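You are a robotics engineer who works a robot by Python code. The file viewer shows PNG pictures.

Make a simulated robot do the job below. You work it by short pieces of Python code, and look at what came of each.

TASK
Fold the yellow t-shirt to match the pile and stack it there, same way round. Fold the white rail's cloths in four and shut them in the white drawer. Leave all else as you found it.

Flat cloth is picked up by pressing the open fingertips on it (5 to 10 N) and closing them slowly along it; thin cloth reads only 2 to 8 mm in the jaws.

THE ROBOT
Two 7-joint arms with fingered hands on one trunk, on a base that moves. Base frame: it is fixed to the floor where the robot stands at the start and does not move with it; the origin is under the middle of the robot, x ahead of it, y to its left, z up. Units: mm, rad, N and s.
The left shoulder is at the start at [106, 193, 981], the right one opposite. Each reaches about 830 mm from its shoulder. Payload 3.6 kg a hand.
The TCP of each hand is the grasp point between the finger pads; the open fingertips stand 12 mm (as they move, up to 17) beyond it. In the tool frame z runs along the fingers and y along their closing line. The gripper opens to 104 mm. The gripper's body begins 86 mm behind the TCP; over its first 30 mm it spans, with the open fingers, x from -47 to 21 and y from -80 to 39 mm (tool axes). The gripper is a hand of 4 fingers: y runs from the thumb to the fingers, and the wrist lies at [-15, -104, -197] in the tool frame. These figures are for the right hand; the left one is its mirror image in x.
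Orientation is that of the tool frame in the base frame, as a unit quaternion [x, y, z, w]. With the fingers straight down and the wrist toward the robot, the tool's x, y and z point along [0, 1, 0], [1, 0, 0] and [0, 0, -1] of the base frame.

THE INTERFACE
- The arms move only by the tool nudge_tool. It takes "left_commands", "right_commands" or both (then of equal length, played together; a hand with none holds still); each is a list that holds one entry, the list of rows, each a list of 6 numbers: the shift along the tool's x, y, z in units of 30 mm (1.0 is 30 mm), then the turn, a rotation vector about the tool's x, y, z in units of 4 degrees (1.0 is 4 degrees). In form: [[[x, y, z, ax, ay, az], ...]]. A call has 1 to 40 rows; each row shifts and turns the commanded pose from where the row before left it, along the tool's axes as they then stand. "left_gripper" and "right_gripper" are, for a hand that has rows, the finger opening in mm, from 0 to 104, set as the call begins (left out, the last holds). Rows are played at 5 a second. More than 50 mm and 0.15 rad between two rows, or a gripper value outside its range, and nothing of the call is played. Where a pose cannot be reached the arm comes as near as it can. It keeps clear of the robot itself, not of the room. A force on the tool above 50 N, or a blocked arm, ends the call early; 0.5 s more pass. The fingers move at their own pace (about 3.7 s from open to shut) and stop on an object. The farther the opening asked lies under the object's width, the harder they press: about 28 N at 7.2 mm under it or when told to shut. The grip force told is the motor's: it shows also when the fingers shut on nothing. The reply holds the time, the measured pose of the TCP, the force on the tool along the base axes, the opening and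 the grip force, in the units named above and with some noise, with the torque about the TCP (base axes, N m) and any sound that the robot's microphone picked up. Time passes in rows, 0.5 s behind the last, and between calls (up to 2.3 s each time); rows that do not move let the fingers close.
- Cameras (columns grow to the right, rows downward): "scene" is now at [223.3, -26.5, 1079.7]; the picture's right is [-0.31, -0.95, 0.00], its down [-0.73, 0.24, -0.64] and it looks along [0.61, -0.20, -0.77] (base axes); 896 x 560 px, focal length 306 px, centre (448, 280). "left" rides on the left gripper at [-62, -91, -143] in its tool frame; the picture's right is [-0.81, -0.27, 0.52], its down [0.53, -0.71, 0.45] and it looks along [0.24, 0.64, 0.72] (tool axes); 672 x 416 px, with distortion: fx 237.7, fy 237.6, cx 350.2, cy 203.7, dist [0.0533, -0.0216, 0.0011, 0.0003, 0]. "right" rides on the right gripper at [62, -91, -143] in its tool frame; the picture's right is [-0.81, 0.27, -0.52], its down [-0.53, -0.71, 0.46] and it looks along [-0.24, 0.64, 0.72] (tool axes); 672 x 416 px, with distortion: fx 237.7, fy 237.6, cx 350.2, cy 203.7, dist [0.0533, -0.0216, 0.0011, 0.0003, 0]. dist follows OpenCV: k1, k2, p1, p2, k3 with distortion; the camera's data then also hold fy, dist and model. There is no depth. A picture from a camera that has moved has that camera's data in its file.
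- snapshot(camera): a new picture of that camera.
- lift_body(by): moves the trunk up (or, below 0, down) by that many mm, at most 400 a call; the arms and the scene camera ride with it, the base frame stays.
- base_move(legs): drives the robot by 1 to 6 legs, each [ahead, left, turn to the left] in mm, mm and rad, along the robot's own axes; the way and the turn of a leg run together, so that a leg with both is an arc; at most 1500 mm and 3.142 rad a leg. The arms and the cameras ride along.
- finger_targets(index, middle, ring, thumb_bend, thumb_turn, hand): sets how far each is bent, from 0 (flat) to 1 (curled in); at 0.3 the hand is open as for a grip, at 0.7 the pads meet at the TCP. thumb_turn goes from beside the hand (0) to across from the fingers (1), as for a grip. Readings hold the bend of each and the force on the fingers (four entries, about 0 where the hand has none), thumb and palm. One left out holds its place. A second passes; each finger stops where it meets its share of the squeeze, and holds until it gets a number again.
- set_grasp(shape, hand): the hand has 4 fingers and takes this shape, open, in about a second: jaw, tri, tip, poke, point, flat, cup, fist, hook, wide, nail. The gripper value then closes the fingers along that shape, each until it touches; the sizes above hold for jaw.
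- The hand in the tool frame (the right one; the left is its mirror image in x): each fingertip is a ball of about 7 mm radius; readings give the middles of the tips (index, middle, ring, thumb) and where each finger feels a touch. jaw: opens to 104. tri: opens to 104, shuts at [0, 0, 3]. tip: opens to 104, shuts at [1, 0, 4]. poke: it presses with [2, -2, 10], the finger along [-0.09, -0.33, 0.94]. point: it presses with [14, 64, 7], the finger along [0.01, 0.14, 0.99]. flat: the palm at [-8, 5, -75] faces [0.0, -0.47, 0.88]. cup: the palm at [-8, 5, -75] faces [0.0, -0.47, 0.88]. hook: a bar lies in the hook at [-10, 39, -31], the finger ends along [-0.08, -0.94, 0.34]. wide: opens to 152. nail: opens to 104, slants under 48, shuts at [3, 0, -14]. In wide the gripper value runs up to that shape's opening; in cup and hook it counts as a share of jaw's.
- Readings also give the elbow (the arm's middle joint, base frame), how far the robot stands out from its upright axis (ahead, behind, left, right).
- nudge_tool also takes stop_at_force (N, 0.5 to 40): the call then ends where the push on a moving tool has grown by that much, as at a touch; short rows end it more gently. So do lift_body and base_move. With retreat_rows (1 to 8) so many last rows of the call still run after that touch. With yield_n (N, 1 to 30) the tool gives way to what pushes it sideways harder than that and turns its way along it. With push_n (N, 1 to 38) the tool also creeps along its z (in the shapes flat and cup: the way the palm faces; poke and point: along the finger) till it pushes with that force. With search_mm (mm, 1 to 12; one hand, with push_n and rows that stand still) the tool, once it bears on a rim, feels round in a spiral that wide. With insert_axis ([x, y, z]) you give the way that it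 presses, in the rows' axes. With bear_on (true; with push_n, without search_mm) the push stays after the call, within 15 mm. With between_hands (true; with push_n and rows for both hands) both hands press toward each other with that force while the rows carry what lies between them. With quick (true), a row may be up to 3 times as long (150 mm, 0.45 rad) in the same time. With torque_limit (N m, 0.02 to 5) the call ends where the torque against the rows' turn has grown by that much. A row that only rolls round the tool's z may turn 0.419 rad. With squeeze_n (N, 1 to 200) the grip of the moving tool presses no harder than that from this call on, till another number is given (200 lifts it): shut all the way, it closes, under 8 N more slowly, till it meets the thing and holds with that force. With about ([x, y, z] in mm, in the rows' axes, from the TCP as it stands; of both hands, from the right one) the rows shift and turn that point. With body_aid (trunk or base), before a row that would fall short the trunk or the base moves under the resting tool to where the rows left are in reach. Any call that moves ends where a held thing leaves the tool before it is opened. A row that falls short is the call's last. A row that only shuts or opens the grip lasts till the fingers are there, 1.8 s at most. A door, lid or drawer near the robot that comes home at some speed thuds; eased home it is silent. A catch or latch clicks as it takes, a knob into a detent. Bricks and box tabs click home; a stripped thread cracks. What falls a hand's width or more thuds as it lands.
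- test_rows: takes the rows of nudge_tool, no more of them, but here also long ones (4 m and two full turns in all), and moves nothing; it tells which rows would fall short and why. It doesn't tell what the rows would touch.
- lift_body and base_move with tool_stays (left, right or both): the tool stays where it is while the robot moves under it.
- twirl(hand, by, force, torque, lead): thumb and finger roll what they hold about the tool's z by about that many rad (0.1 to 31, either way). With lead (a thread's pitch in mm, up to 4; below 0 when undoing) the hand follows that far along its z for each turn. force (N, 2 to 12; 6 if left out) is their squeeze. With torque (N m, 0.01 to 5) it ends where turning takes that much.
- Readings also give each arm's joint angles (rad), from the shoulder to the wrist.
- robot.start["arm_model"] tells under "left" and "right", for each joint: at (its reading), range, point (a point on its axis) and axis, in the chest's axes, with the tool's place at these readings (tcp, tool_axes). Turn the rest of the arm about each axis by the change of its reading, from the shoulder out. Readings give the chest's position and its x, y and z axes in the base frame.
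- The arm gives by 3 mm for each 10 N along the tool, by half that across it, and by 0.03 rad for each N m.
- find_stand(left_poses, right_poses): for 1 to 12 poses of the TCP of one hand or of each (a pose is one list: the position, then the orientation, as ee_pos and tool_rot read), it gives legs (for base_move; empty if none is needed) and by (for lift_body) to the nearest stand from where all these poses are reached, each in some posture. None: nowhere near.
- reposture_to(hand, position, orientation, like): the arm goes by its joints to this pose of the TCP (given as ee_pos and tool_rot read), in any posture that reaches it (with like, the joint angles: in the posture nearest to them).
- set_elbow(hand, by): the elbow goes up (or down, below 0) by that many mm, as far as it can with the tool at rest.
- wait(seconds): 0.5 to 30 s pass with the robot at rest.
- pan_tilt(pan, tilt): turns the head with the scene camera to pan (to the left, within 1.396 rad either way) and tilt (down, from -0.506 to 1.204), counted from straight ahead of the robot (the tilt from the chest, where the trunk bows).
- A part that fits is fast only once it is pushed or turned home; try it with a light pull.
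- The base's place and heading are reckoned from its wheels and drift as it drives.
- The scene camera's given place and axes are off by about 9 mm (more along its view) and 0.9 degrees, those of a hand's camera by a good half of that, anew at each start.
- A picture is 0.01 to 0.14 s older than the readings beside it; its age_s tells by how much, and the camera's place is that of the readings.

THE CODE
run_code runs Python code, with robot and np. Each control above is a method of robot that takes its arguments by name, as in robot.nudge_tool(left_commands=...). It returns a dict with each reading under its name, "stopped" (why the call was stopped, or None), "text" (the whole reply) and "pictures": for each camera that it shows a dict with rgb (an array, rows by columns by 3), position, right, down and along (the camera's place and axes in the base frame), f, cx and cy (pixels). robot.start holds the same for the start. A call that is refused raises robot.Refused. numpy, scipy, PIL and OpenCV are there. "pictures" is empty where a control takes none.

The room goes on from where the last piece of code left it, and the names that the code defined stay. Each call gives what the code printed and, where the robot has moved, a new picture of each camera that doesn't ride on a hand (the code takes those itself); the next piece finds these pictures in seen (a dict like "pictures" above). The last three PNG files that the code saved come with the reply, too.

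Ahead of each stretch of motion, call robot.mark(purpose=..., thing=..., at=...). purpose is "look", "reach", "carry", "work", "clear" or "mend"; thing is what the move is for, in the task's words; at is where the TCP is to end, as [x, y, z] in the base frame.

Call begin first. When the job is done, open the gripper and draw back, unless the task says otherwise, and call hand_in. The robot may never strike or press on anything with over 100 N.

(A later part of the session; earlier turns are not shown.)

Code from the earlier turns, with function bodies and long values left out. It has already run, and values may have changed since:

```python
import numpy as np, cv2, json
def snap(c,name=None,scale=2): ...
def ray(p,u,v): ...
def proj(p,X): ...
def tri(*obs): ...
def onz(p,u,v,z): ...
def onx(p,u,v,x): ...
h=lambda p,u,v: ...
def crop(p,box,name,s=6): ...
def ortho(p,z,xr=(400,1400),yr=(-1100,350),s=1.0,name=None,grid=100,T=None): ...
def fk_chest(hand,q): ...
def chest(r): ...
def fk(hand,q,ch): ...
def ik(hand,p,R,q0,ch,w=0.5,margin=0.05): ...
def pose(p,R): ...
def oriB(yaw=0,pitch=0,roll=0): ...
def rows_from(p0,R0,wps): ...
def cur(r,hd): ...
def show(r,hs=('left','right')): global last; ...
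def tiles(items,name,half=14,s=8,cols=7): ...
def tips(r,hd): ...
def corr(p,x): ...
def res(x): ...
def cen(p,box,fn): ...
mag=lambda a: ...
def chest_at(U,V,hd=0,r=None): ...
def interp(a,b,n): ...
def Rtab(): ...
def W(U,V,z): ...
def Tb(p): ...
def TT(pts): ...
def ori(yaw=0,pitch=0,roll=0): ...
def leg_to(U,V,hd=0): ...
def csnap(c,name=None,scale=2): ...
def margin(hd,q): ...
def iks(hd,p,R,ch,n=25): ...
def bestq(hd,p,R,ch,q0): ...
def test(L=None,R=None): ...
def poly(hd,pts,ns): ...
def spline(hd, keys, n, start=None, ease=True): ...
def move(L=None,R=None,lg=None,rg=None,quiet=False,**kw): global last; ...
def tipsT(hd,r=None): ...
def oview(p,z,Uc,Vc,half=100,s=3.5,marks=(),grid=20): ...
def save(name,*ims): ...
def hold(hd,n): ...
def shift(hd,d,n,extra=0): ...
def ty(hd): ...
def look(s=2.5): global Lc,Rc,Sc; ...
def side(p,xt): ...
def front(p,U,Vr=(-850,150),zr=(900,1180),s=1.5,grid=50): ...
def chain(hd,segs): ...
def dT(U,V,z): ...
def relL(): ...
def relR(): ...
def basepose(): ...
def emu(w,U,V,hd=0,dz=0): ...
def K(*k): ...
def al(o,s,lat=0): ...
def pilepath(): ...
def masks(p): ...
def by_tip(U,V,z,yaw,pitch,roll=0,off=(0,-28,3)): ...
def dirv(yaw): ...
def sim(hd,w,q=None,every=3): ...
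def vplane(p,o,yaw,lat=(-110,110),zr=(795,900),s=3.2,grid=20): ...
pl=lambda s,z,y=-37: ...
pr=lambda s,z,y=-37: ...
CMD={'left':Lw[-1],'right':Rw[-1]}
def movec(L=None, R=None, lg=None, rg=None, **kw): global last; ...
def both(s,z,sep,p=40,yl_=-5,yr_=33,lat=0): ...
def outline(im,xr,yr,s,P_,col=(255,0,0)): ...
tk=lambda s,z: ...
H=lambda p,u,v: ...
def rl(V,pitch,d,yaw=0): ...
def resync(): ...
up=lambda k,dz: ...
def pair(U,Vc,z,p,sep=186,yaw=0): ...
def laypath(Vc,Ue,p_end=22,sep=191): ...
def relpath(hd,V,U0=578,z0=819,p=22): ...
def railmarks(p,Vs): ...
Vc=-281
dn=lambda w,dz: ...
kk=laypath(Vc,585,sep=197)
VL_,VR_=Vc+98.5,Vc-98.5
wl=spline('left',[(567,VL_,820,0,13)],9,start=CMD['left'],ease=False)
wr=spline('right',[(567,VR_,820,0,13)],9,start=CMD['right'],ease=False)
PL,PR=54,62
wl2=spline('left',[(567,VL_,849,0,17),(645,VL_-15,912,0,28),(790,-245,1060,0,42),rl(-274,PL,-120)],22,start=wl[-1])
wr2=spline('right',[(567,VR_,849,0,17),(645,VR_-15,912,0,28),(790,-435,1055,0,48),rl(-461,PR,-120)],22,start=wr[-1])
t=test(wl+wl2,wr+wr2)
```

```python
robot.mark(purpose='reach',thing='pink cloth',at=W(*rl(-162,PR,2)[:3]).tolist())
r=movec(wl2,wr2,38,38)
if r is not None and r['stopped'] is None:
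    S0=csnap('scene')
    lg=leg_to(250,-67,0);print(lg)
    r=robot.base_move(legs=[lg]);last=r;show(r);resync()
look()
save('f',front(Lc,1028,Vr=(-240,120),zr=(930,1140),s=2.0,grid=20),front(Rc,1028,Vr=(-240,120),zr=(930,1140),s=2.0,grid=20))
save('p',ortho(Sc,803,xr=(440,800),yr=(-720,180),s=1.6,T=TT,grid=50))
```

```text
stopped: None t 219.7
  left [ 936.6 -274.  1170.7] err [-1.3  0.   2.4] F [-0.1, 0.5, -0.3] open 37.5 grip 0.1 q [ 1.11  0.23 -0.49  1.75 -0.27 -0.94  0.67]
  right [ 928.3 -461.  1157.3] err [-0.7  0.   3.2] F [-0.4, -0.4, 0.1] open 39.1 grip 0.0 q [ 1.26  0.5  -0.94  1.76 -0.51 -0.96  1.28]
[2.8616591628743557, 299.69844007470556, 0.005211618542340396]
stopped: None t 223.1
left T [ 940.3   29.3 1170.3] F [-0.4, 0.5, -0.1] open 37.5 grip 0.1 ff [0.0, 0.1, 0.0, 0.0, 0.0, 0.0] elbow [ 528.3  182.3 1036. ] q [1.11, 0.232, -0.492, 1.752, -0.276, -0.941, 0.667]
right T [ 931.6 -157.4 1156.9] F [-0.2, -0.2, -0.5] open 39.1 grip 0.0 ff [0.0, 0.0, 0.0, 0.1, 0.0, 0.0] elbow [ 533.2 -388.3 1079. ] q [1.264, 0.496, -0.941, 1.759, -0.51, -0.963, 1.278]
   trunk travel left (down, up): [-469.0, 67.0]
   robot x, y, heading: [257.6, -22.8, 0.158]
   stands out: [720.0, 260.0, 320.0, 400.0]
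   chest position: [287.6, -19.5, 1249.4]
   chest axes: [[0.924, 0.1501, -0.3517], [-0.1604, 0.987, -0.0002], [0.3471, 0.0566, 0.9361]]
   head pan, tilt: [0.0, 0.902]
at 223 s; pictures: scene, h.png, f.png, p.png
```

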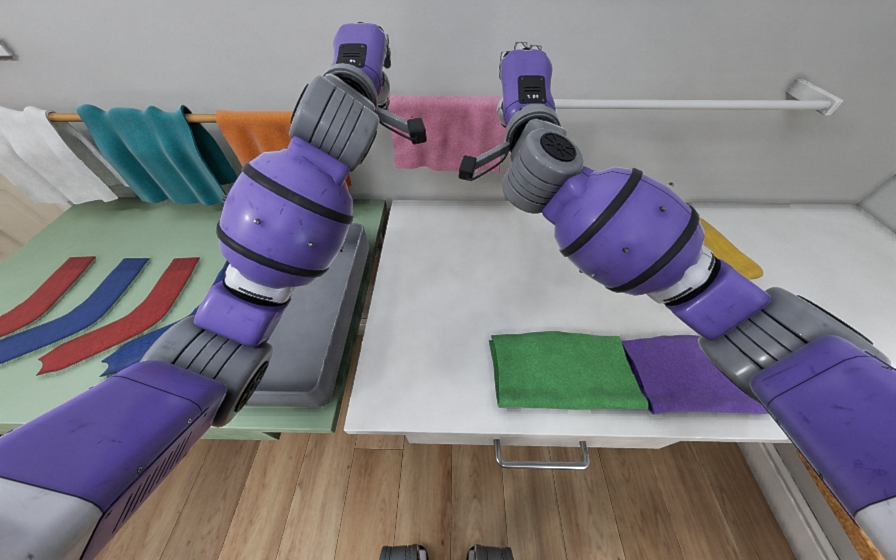

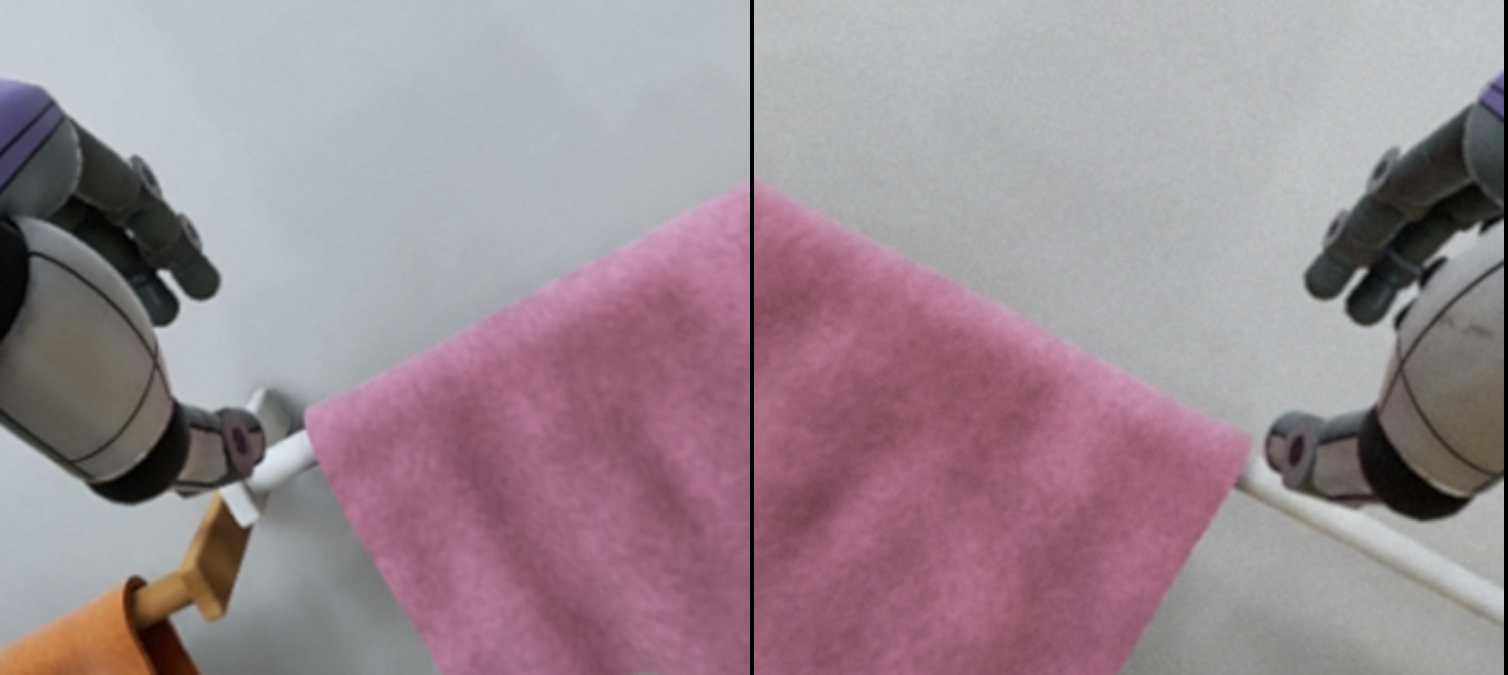

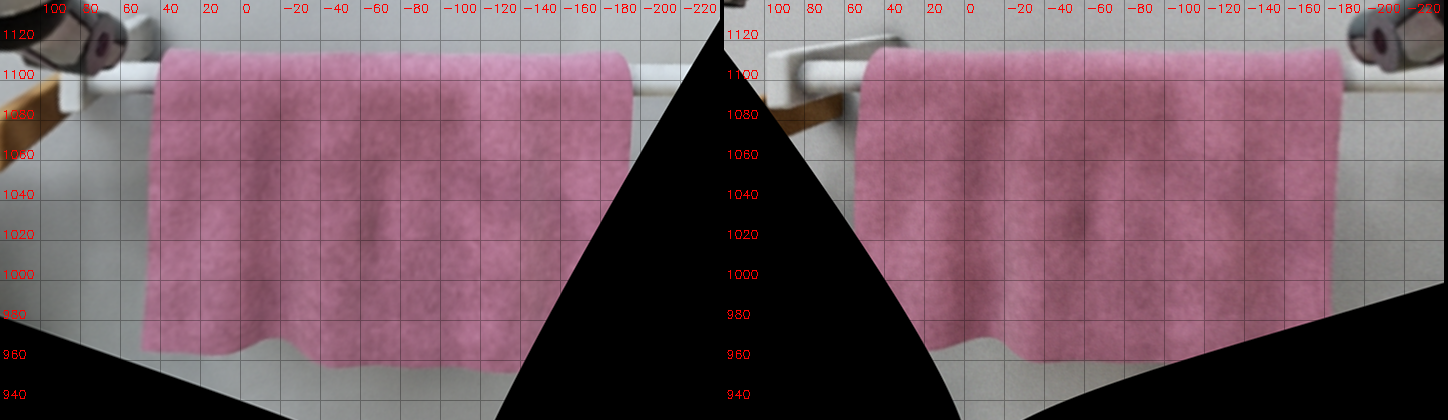

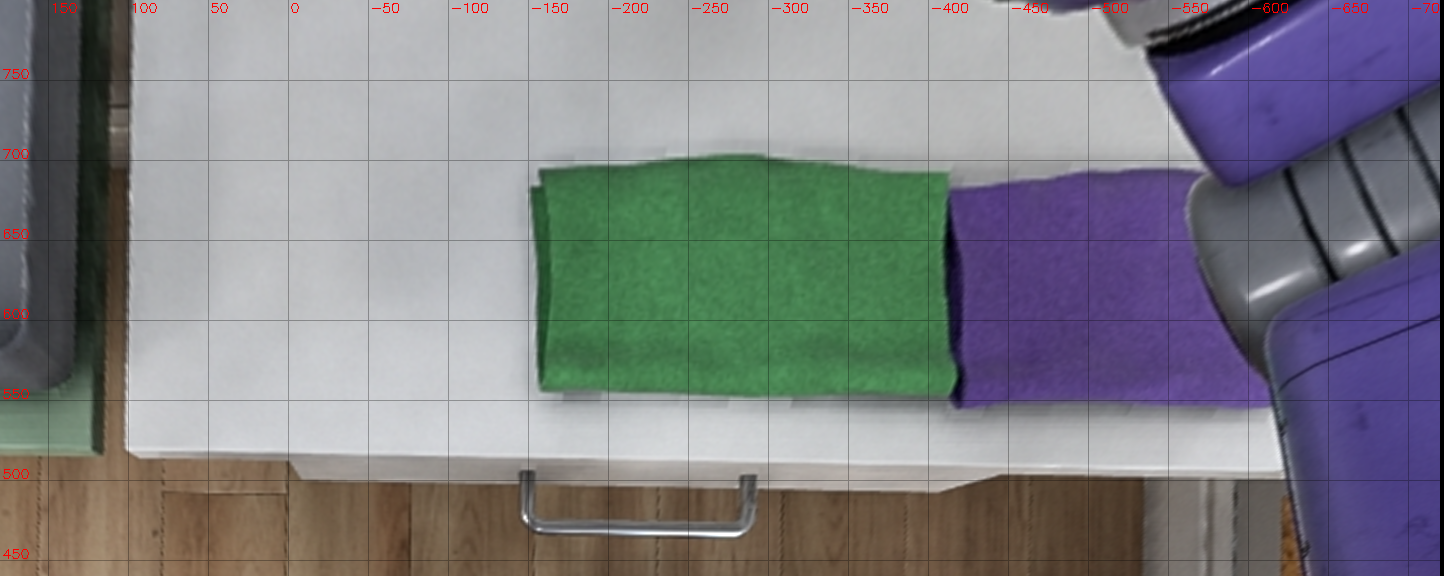

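```python
VLp,VRp=19,-165
L1,R1=Lc,Rc
wl=spline('left',[up(rl(VLp,PL,-32),4.5)],7,start=CMD['left'],ease=False);wr=spline('right',[up(rl(VRp,PR,-32),4)],7,start=CMD['right'],ease=False)
r=movec(wl,wr)
look()
save('f',front(Lc,1035,Vr=(-130,90),zr=(1030,1160),s=3.3,grid=10),front(Rc,1035,Vr=(-240,-20),zr=(1030,1160),s=3.3,grid=10))
def topz(p,U,V):
    im=front(p,U,Vr=(V-6,V+6),zr=(1080,1140),s=10,grid=1000).astype(float)
    sat=(im[...,0]-im[...,1]).mean(1);lo,hi=sat[:60].mean(),sat[330:380].mean()
    i=np.argmax(sat>(lo+hi)/2);return 1140-i/10
def railfit(ps,V):
    A=[];b=[]
    for p in ps:
        c=Tb(p['position']);z=topz(p,1035,V);d=np.array([1035-c[0],z-c[2]]);d/=np.linalg.norm(d);n=np.array([-d[1],d[0]])
        A.append(n);b.append(n@[1035,z]-13);print(c.round(),z)
    return np.linalg.lstsq(np.array(A),np.array(b),rcond=None)[0]
print(railfit([L1,Lc],-30));print(railfit([R1,Rc],-110));print(railfit([L1,Lc,R1,Rc],-70))
```

```text
stopped: None t 225.0
  left [1010.    19.1 1121.8] err [0.9 0.1 0.7] F [-0.3, 0.1, -0.3] open 37.5 grip 0.0 q [ 1.2   0.16 -0.54  1.35 -0.43 -0.67  0.86]
  right [1007.2 -165.4 1116.6] err [ 0.5 -0.4 -0.2] F [-0.5, -0.2, -0.5] open 39.1 grip 0.0 q [ 1.3   0.36 -0.92  1.33 -0.69 -0.7   1.46]
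[ 768.  -33. 1182.] 1111.3
[ 838.  -43. 1132.] 1110.7
[1036.43985927 1097.46163302]
[ 768.  -92. 1143.] 1113.1
[ 844. -100. 1102.] 1114.0
[1029.48193577 1100.63430796]
[ 768.  -33. 1182.] 1111.5
[ 838.  -43. 1132.] 1110.9
[ 768.  -92. 1143.] 1113.5
[ 844. -100. 1102.] 1114.2
[1025.39673652 1100.3783832 ]
at 225 s; pictures: scene, h.png, f.png
```

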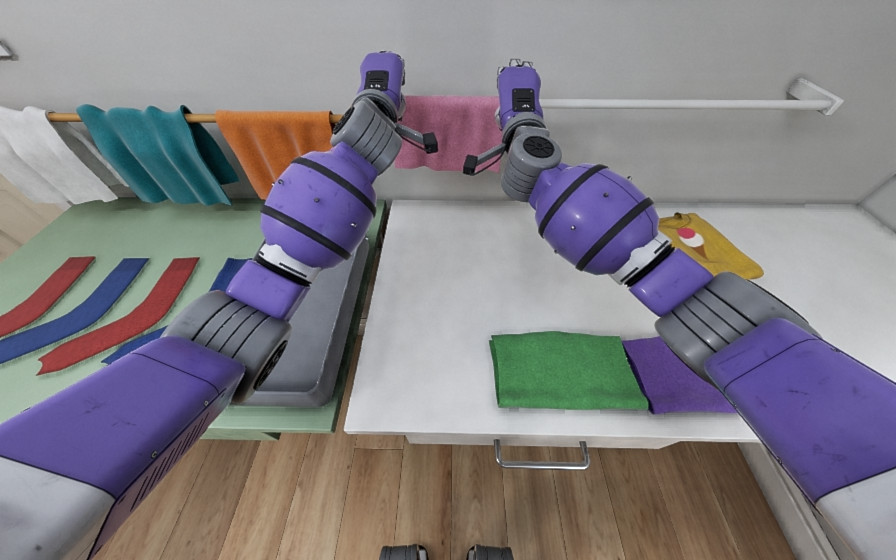

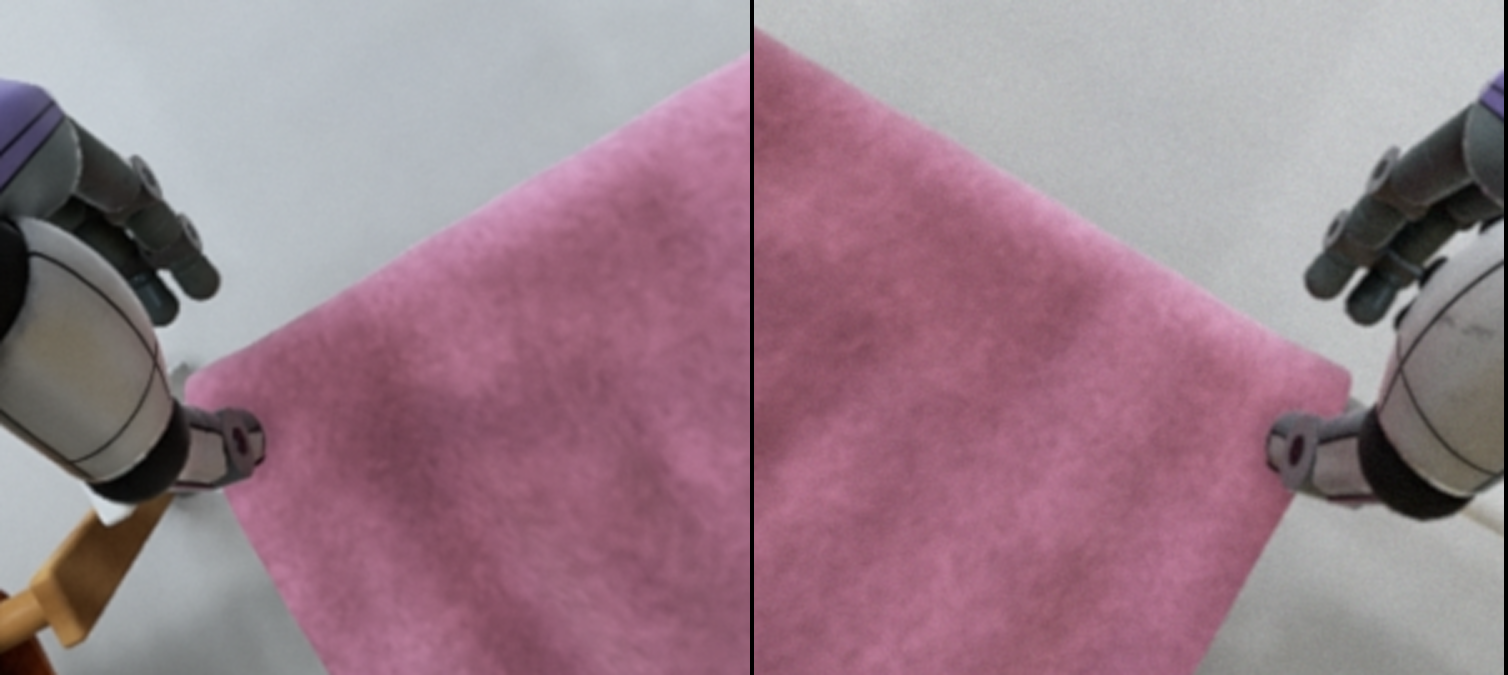

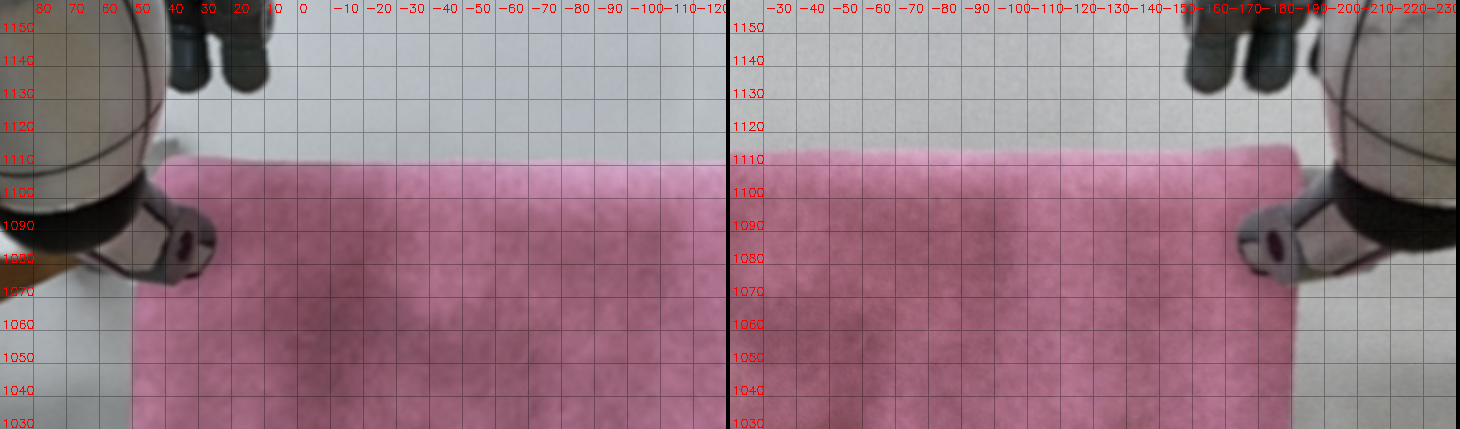

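```python
wl=spline('left',[up(rl(VLp,PL,2),4.5)],8,start=CMD['left'],ease=False);wr=spline('right',[up(rl(VRp,PR,2),4)],8,start=CMD['right'],ease=False)
r=movec(wl,wr,stop_at_force=5)
if r is not None and r['stopped'] is None:
    r=movec([CMD['left']]*6,[CMD['right']]*6,0,0,squeeze_n=8)
    print(r['left_finger forces'],r['right_finger forces'])
look()
```

```text
stopped: None t 227.1
  left [1037.1   18.9 1100.8] err [ 0.5 -0.1 -0.3] F [-0.2, 0.5, -0.3] open 37.5 grip 0.1 q [ 1.24  0.1  -0.51  1.15 -0.53 -0.54  0.93]
  right [1036.7 -165.2 1100.7] err [-0.1 -0.2 -0.2] F [-0.2, -0.4, -0.2] open 39.1 grip 0.1 q [ 1.33  0.27 -0.89  1.12 -0.83 -0.59  1.58]
stopped: None t 230.2
  left [1037.3   18.4 1102.5] err [ 0.7 -0.6  1.4] F [1.2, 0.7, 2.9] open 11.7 grip 8.2 q [ 1.24  0.1  -0.51  1.15 -0.53 -0.54  0.93]
  right [1037.6 -165.3 1101.1] err [ 0.8 -0.3  0.2] F [3.0, 0.9, 2.2] open 12.0 grip 7.8 q [ 1.34  0.27 -0.89  1.11 -0.83 -0.58  1.58]
[0.0, 0.0, 2.4, 0.0, 0.0, 0.0] [0.0, 0.1, 0.8, 0.0, 0.0, 0.0]
at 230 s; pictures: scene, h.png
```

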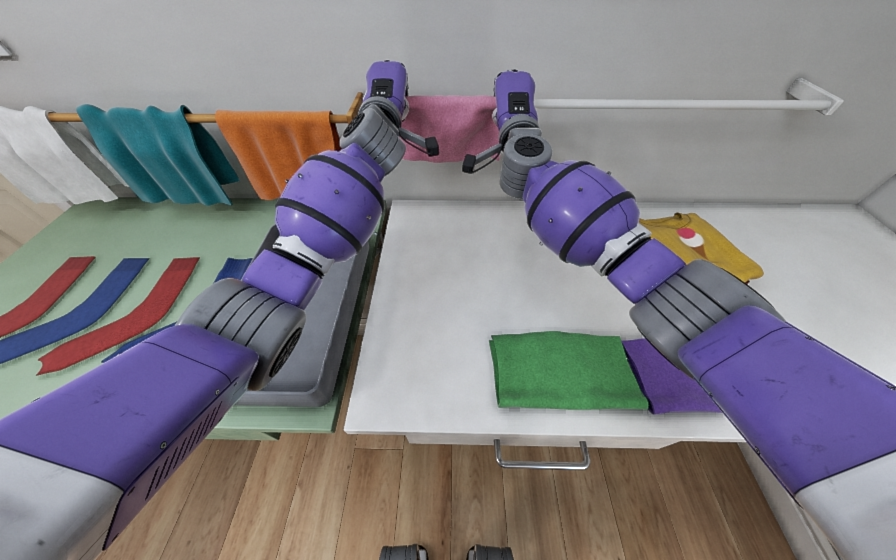

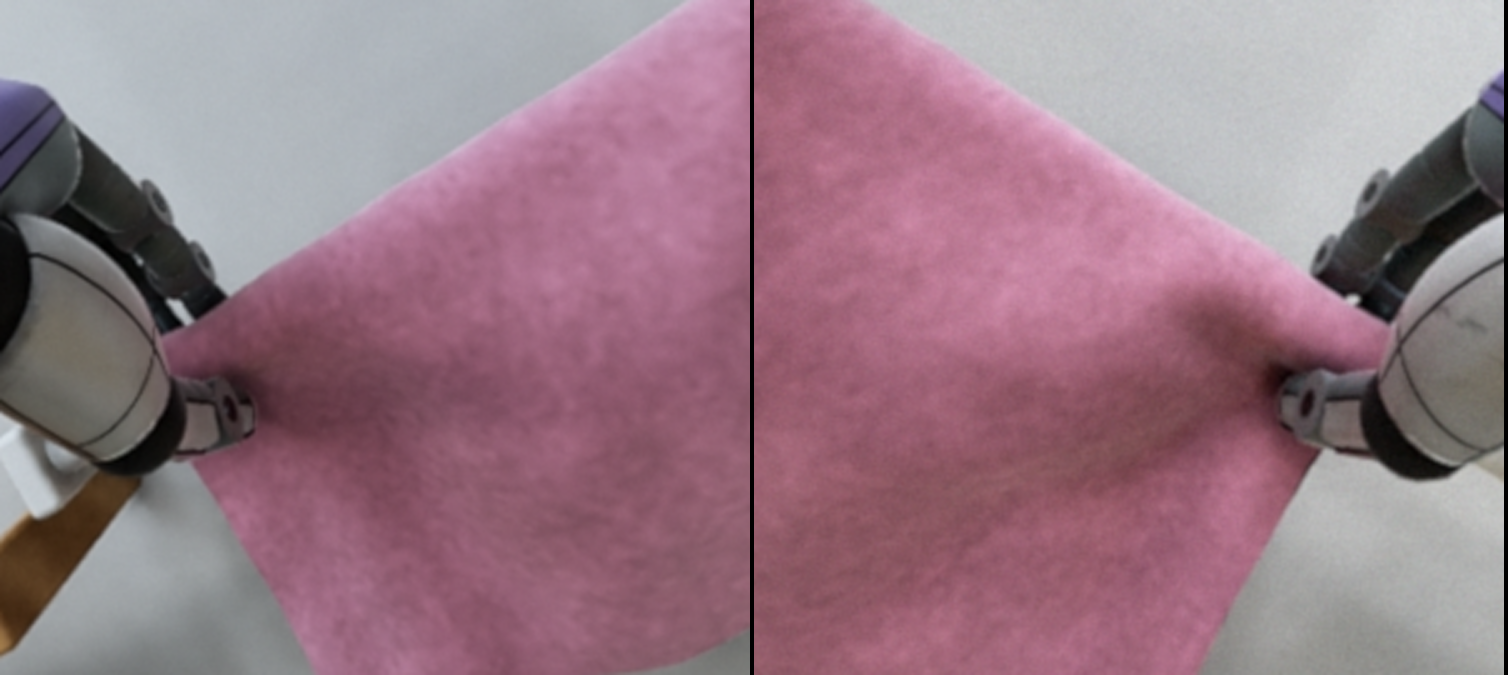

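```python
robot.mark(purpose='work',thing='pink cloth',at=W(*rl(VRp,PR,-24)[:3]).tolist())
wl=spline('left',[up(rl(VLp,PL,-4),6),up(rl(VLp,PL,-24),6)],20,start=CMD['left'],ease=False);wr=spline('right',[up(rl(VRp,PR,-4),4.5),up(rl(VRp,PR,-24),4.5)],20,start=CMD['right'],ease=False)
r=movec(wl,wr,0,0,squeeze_n=9)
print(r['left_finger forces'],r['right_finger forces'])
look()
```

```text
stopped: None t 234.7
  left [1016.1   18.4 1118. ] err [ 0.5 -0.6  0.1] F [0.0, 0.5, -0.3] open 4.6 grip 8.7 q [ 1.21  0.14 -0.53  1.31 -0.44 -0.64  0.86]
  right [1014.4 -165.3 1113.3] err [ 0.6 -0.3 -0.3] F [0.0, 0.1, 0.1] open 9.9 grip 9.5 q [ 1.31  0.34 -0.92  1.29 -0.71 -0.68  1.49]
[0.0, 0.0, 0.1, 0.0, 0.1, 0.0] [0.1, 0.0, 0.1, 0.1, 0.0, 0.0]
at 235 s; pictures: scene, h.png
```

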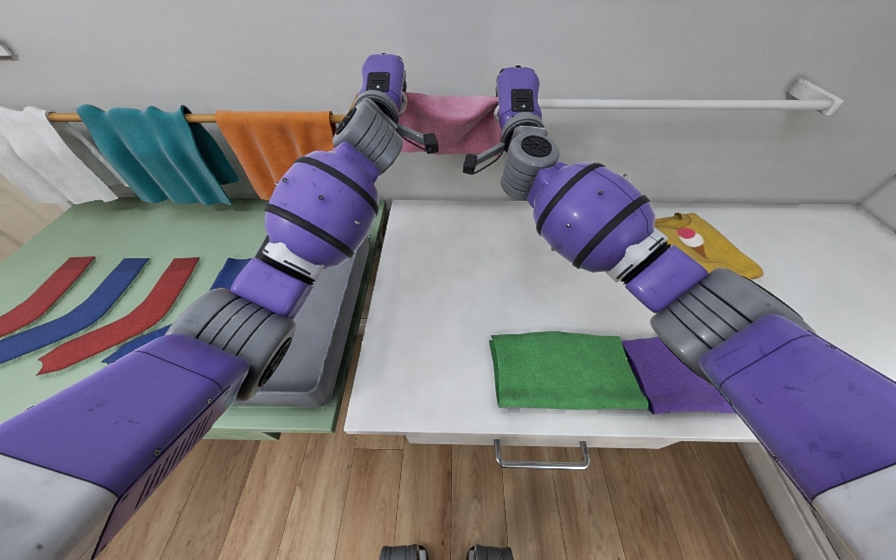

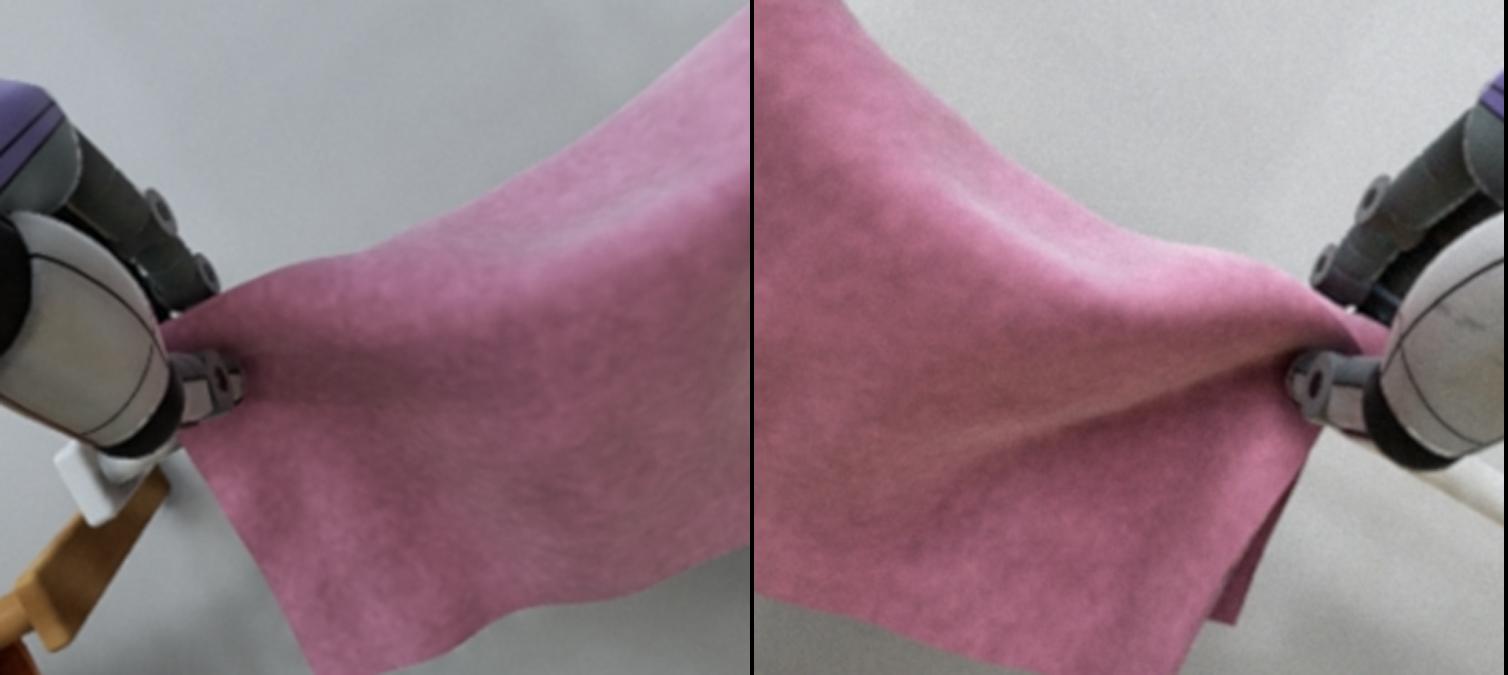

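```python
save('b',cv2.resize(S0['rgb'][200:440,0:300],None,fx=2.5,fy=2.5,interpolation=cv2.INTER_CUBIC),cv2.resize(Sc['rgb'][200:440,150:450],None,fx=2.5,fy=2.5,interpolation=cv2.INTER_CUBIC))
ims=[]
for z in (850,870,890):
    ims.append(np.vstack([ortho(p,z,xr=(500,800),yr=(60,300),s=1.5,T=TT,grid=50) for p in (S0,Sc)]))
save('c',*ims)
```

```text
at 235 s; pictures: b.png, c.png
```

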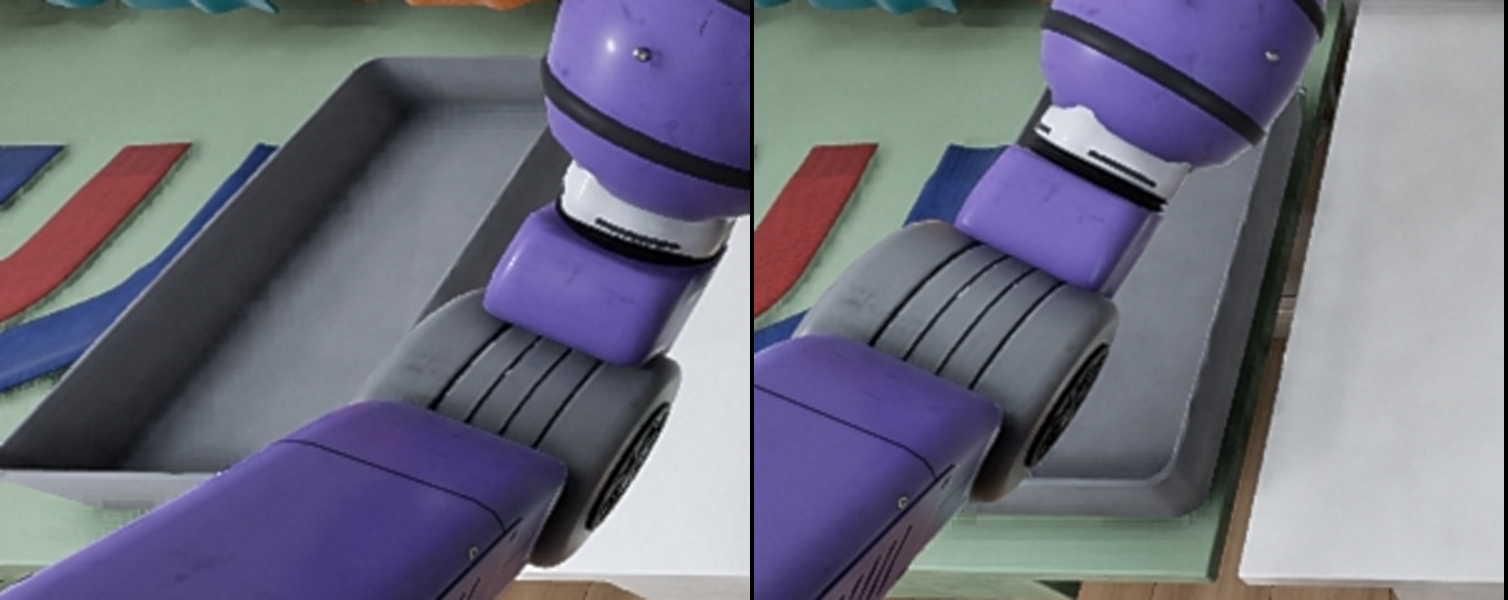

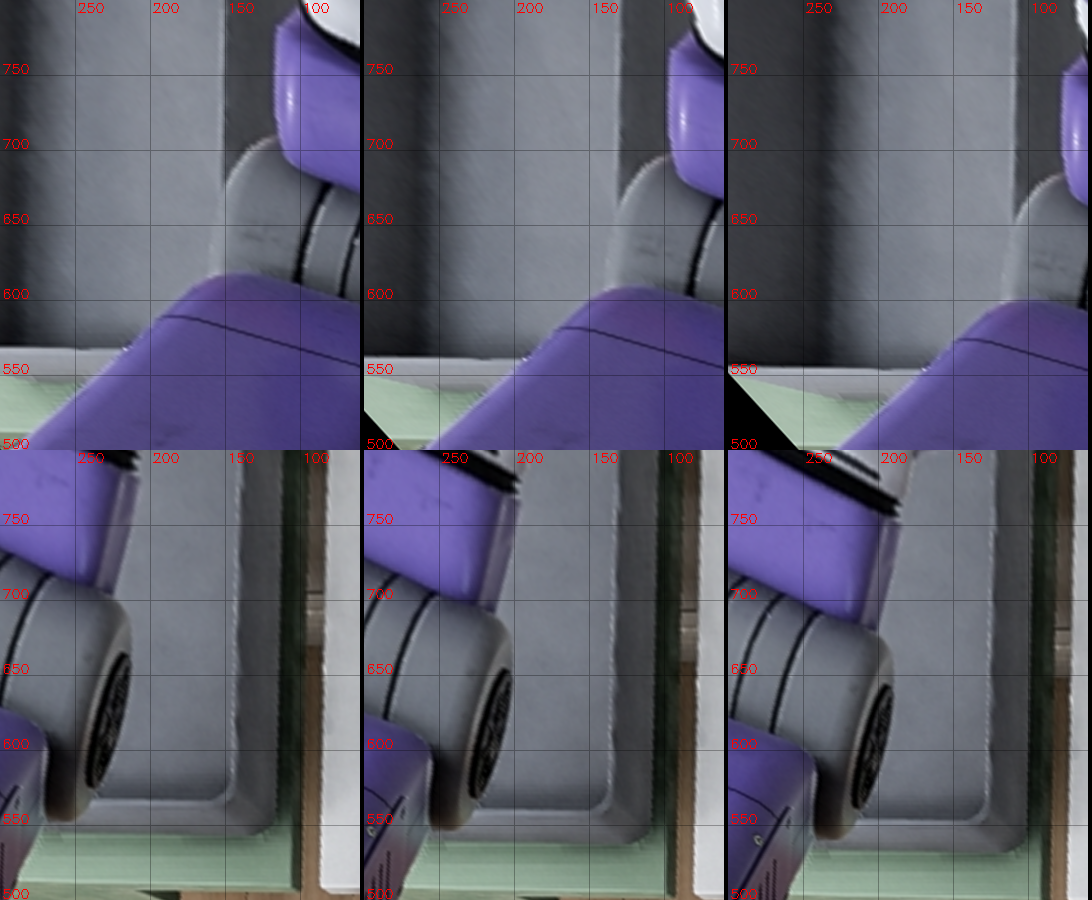

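```python
Vc=-24
robot.mark(purpose='carry',thing='pink cloth',at=W(585,Vc-97,819).tolist())
keys=[pair(990,-73,1138,55,185),pair(950,-70,1168,52,187),pair(895,-62,1170,48,190)]
wl=spline('left',[k[0] for k in keys],13,start=CMD['left']);wr=spline('right',[k[1] for k in keys],13,start=CMD['right'])
kk=laypath(Vc,585,sep=194)
wl2=spline('left',[k[0] for k in kk],28,start=wl[-1]);wr2=spline('right',[k[1] for k in kk],28,start=wr[-1])
print(test(wl2[::2],wr2[::2]))
o=sim('left',wl+wl2);o2=sim('right',wr+wr2)
for x in o[::4]: print(x[0].round(),x[1].round(),x[2].round())
r=movec(wl,wr,0,0,squeeze_n=16)
look()
save('f',front(Sc,895,Vr=(-220,100),zr=(1000,1220),s=2.3,grid=20),front(Rc,895,Vr=(-220,100),zr=(1000,1220),s=2.3,grid=20))
```

```text
every row is in reach
left min z elbow/forearm/wrist [966, 959, 963] max err 0.0 end q [-0.11  0.57 -0.54  2.28 -0.67 -0.9   1.06] end elbow [201.  281.8 989.5]
right min z elbow/forearm/wrist [984, 959, 963] max err 0.0 end q [ 0.62  0.63 -1.43  2.19 -0.68 -1.48  1.49] end elbow [ 371.3 -421.5  984.3]
[ 548.  158. 1053.] [ 636.  124. 1070.] [ 790.   34. 1153.]
[ 541.  175. 1047.] [ 623.  134. 1077.] [ 756.   35. 1181.]
[ 534.  193. 1045.] [ 607.  148. 1088.] [ 713.   42. 1214.]
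[ 524.  206. 1038.] [ 590.  157. 1088.] [ 679.   48. 1224.]
[ 492.  227. 1016.] [ 556.  176. 1067.] [ 638.   62. 1204.]
[439. 253. 992.] [ 504.  198. 1038.] [ 590.   78. 1167.]
[372. 272. 975.] [ 444.  215. 1006.] [ 548.   88. 1113.]
[320. 273. 966.] [398. 216. 976.] [ 528.   88. 1046.]
[268. 275. 969.] [346. 218. 961.] [ 487.   88. 1000.]
[226. 279. 979.] [300. 220. 959.] [444.  88. 976.]
[201. 282. 990.] [272. 222. 961.] [414.  88. 963.]
stopped: None t 238.4
  left [ 895.3   33.  1169.7] err [ 0.3  0.  -0.3] F [-0.2, 0.6, -0.6] open 2.8 grip 16.1 q [ 1.12  0.34 -0.56  1.94 -0.16 -1.18  0.7 ]
  right [ 895.4 -157.1 1169.7] err [ 0.4 -0.1 -0.3] F [-0.3, 0.0, -0.3] open 5.3 grip 15.7 q [ 1.38  0.55 -0.94  1.93 -0.09 -1.23  1.07]
at 239 s; pictures: scene, h.png, f.png
```

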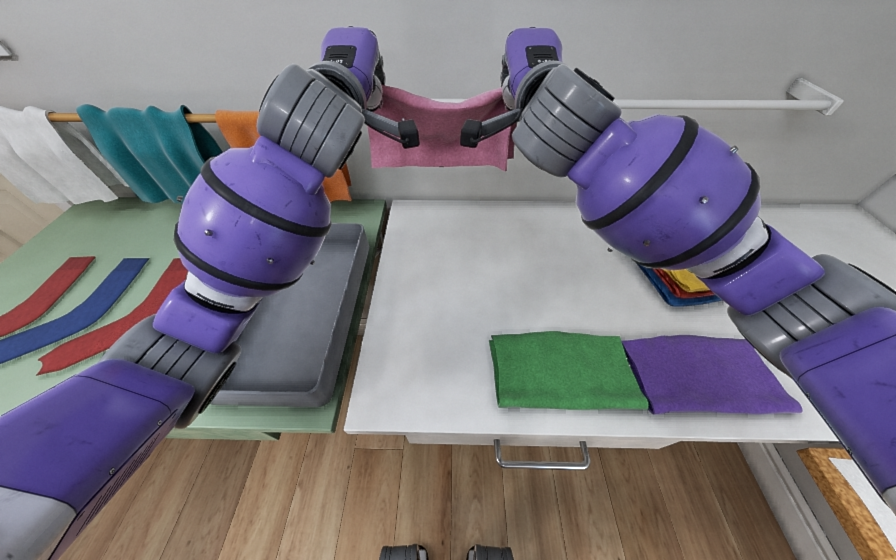

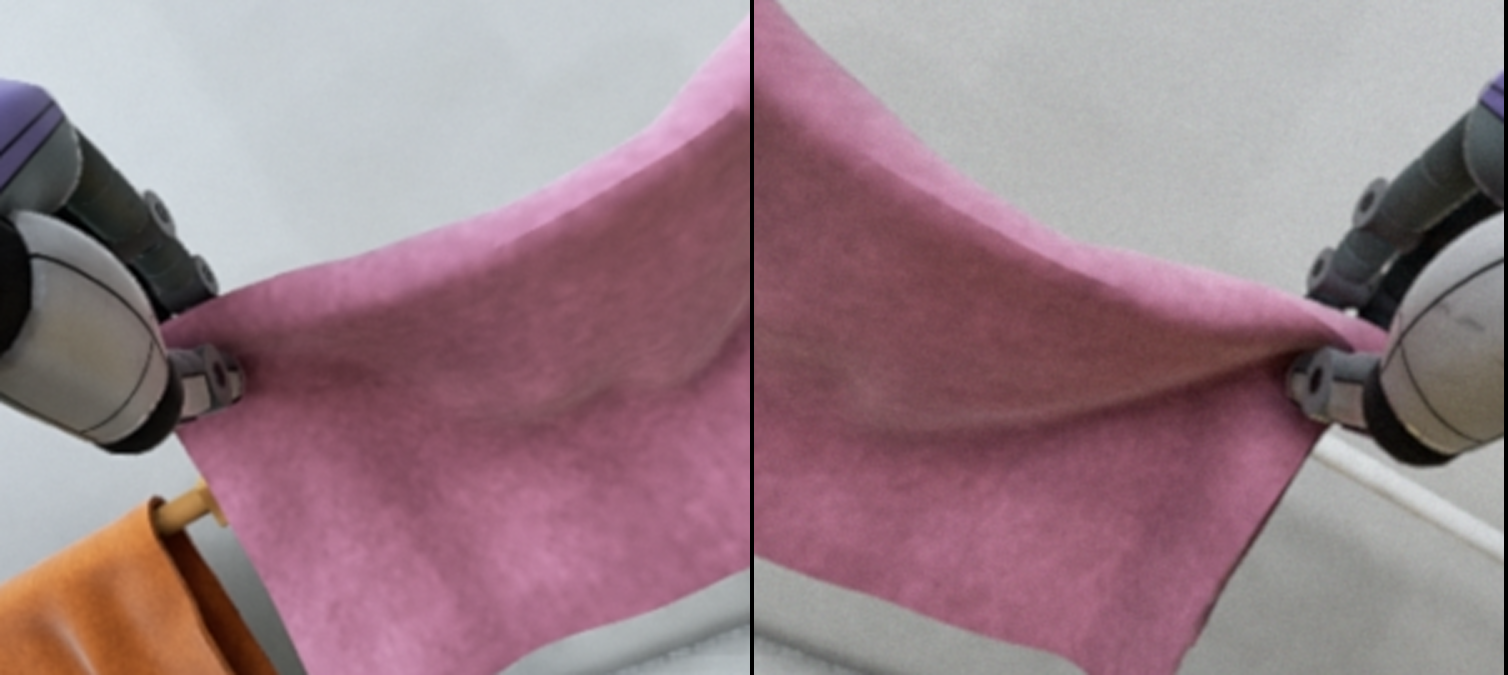

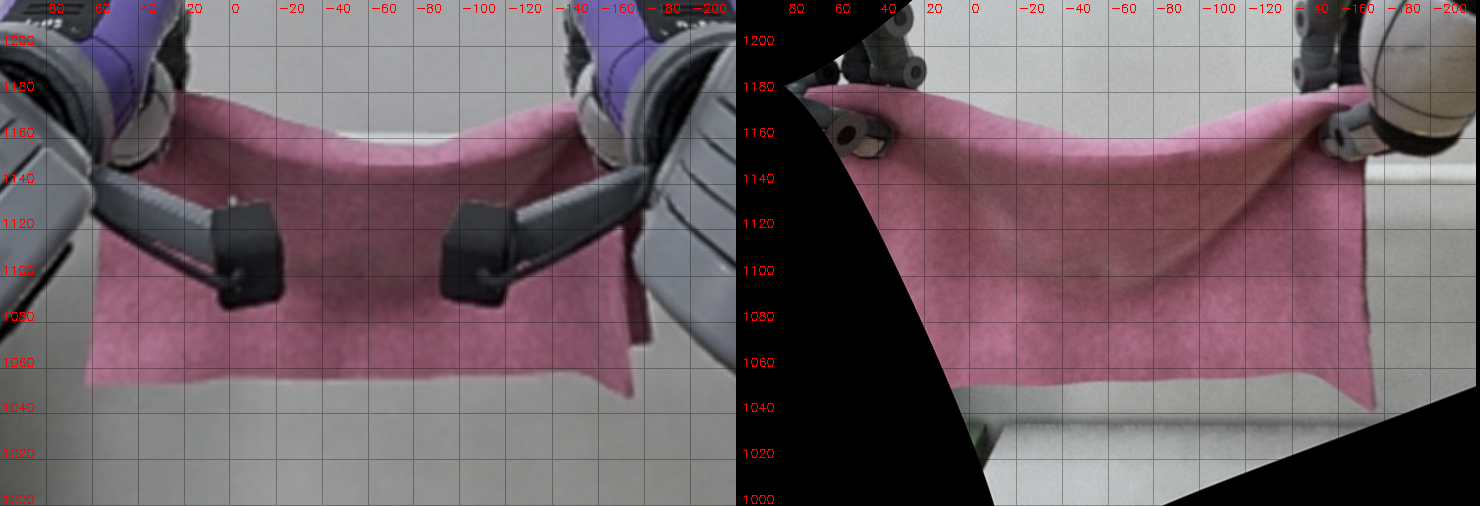

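```python
r=movec(wl2,wr2,0,0)
look()
save('p',oview(Sc,803,620,-30,half=170,s=2.6))
```

```text
stopped: None t 245.6
  left [585.3  73.1 818.9] err [ 0.3  0.1 -0.1] F [-0.1, 0.6, 0.3] open 2.5 grip 16.1 q [-0.07  0.62 -0.6   2.28 -0.68 -0.94  1.13]
  right [ 585.2 -122.   818.9] err [ 0.2 -1.  -0.1] F [0.0, 0.4, 0.2] open 5.1 grip 16.0 q [ 0.61  0.64 -1.42  2.19 -0.69 -1.48  1.49]
at 246 s; pictures: scene, h.png, p.png
```

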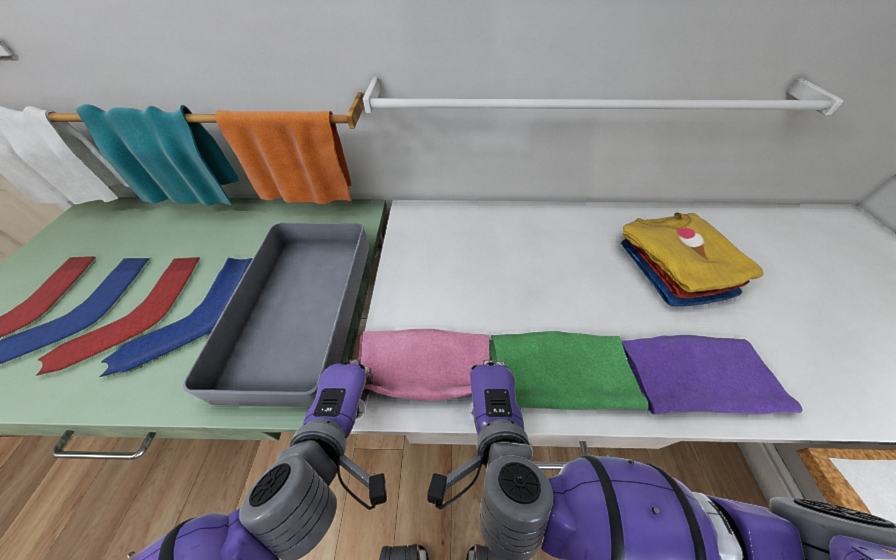

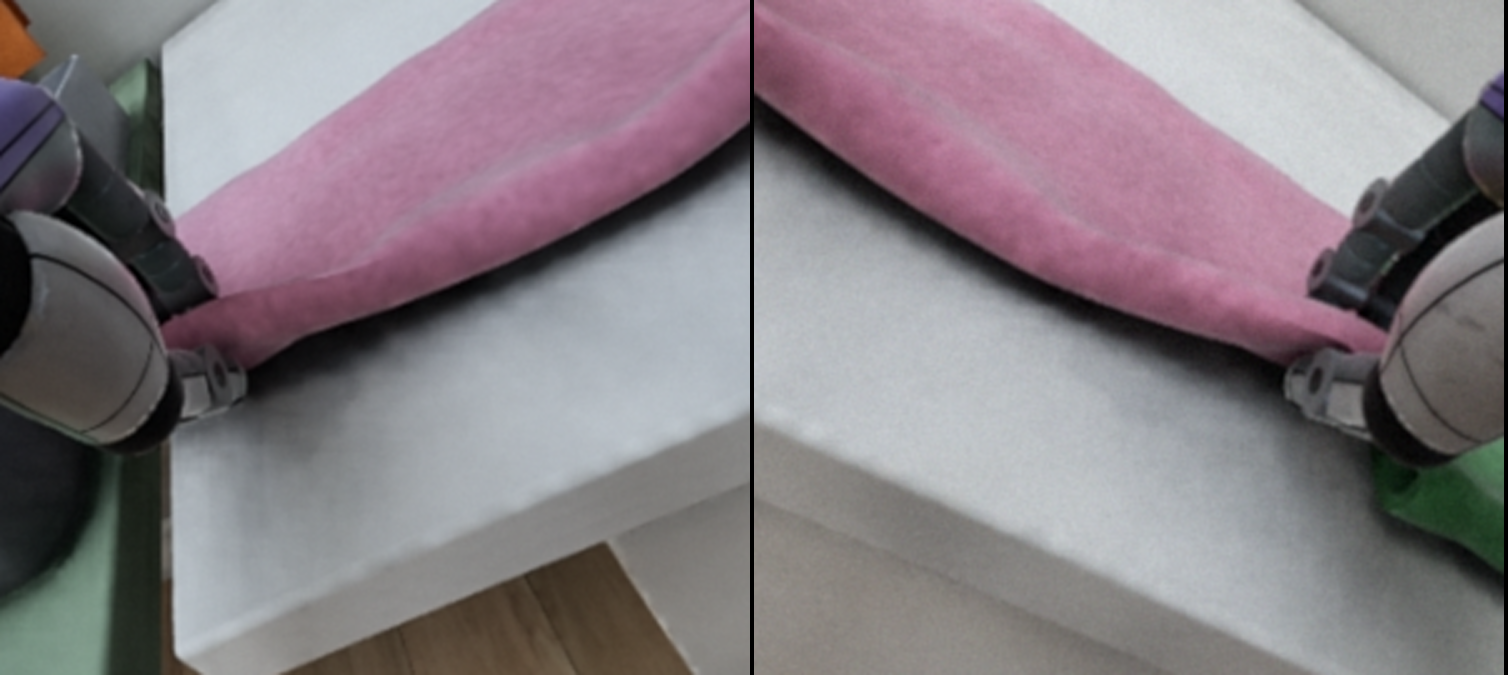

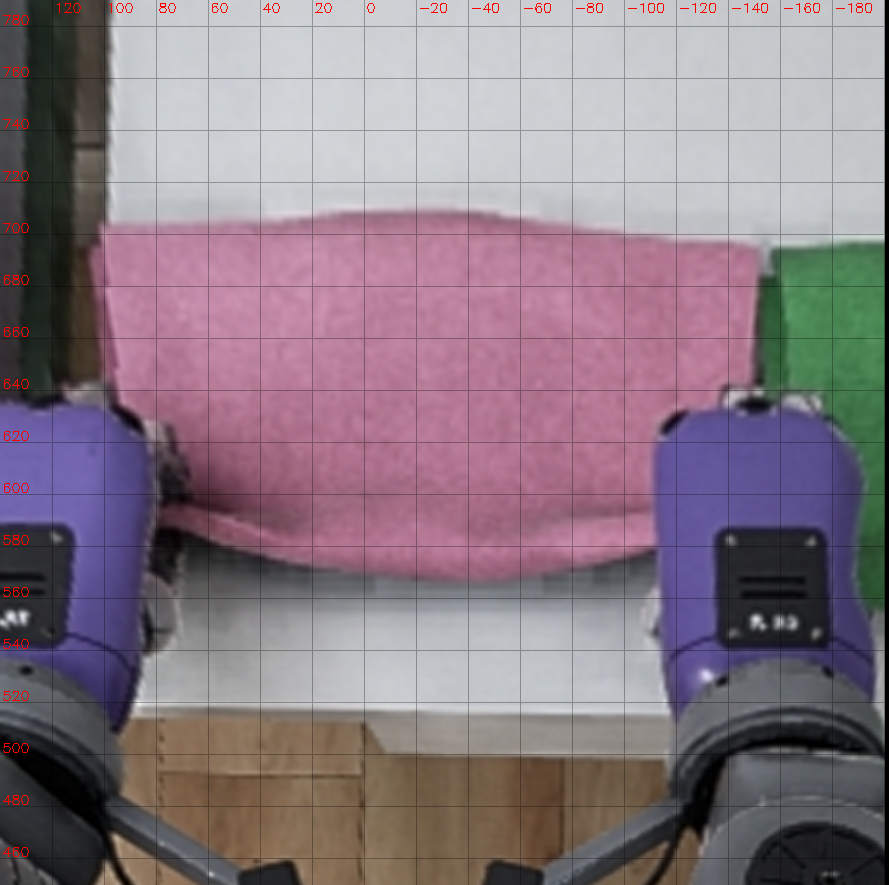

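```python
VL_,VR_=Vc+97,Vc-97
wl=spline('left',[(567,VL_,822,0,13)],9,start=CMD['left'],ease=False);wr=spline('right',[(567,VR_,822,0,13)],9,start=CMD['right'],ease=False)
wl2=spline('left',[(566,VL_,845,0,15),(580,VL_-8,875,0,20)],6,start=wl[-1])
wr2=spline('right',[(566,VR_,845,0,15),(580,VR_-8,875,0,20)],6,start=wr[-1])
t=test(wl+wl2,wr+wr2);print(t)
robot.mark(purpose='clear',thing='pink cloth',at=W(567,VR_,822).tolist())
r=movec(wl,wr,46,46,squeeze_n=200)
look()
```

```text
every row is in reach
stopped: None t 247.8
  left [567.2  73.2 821.3] err [ 0.2  0.2 -0.7] F [-0.4, 0.6, 0.3] open 46.9 grip 0.1 q [-0.02  0.66 -0.62  2.36 -0.46 -1.11  1.01]
  right [ 567.1 -120.9  822. ] err [0.1 0.1 0. ] F [0.1, 0.0, 1.7] open 48.3 grip 0.1 q [ 0.62  0.64 -1.37  2.27 -0.48 -1.54  1.4 ]
at 248 s; pictures: scene, h.png
```

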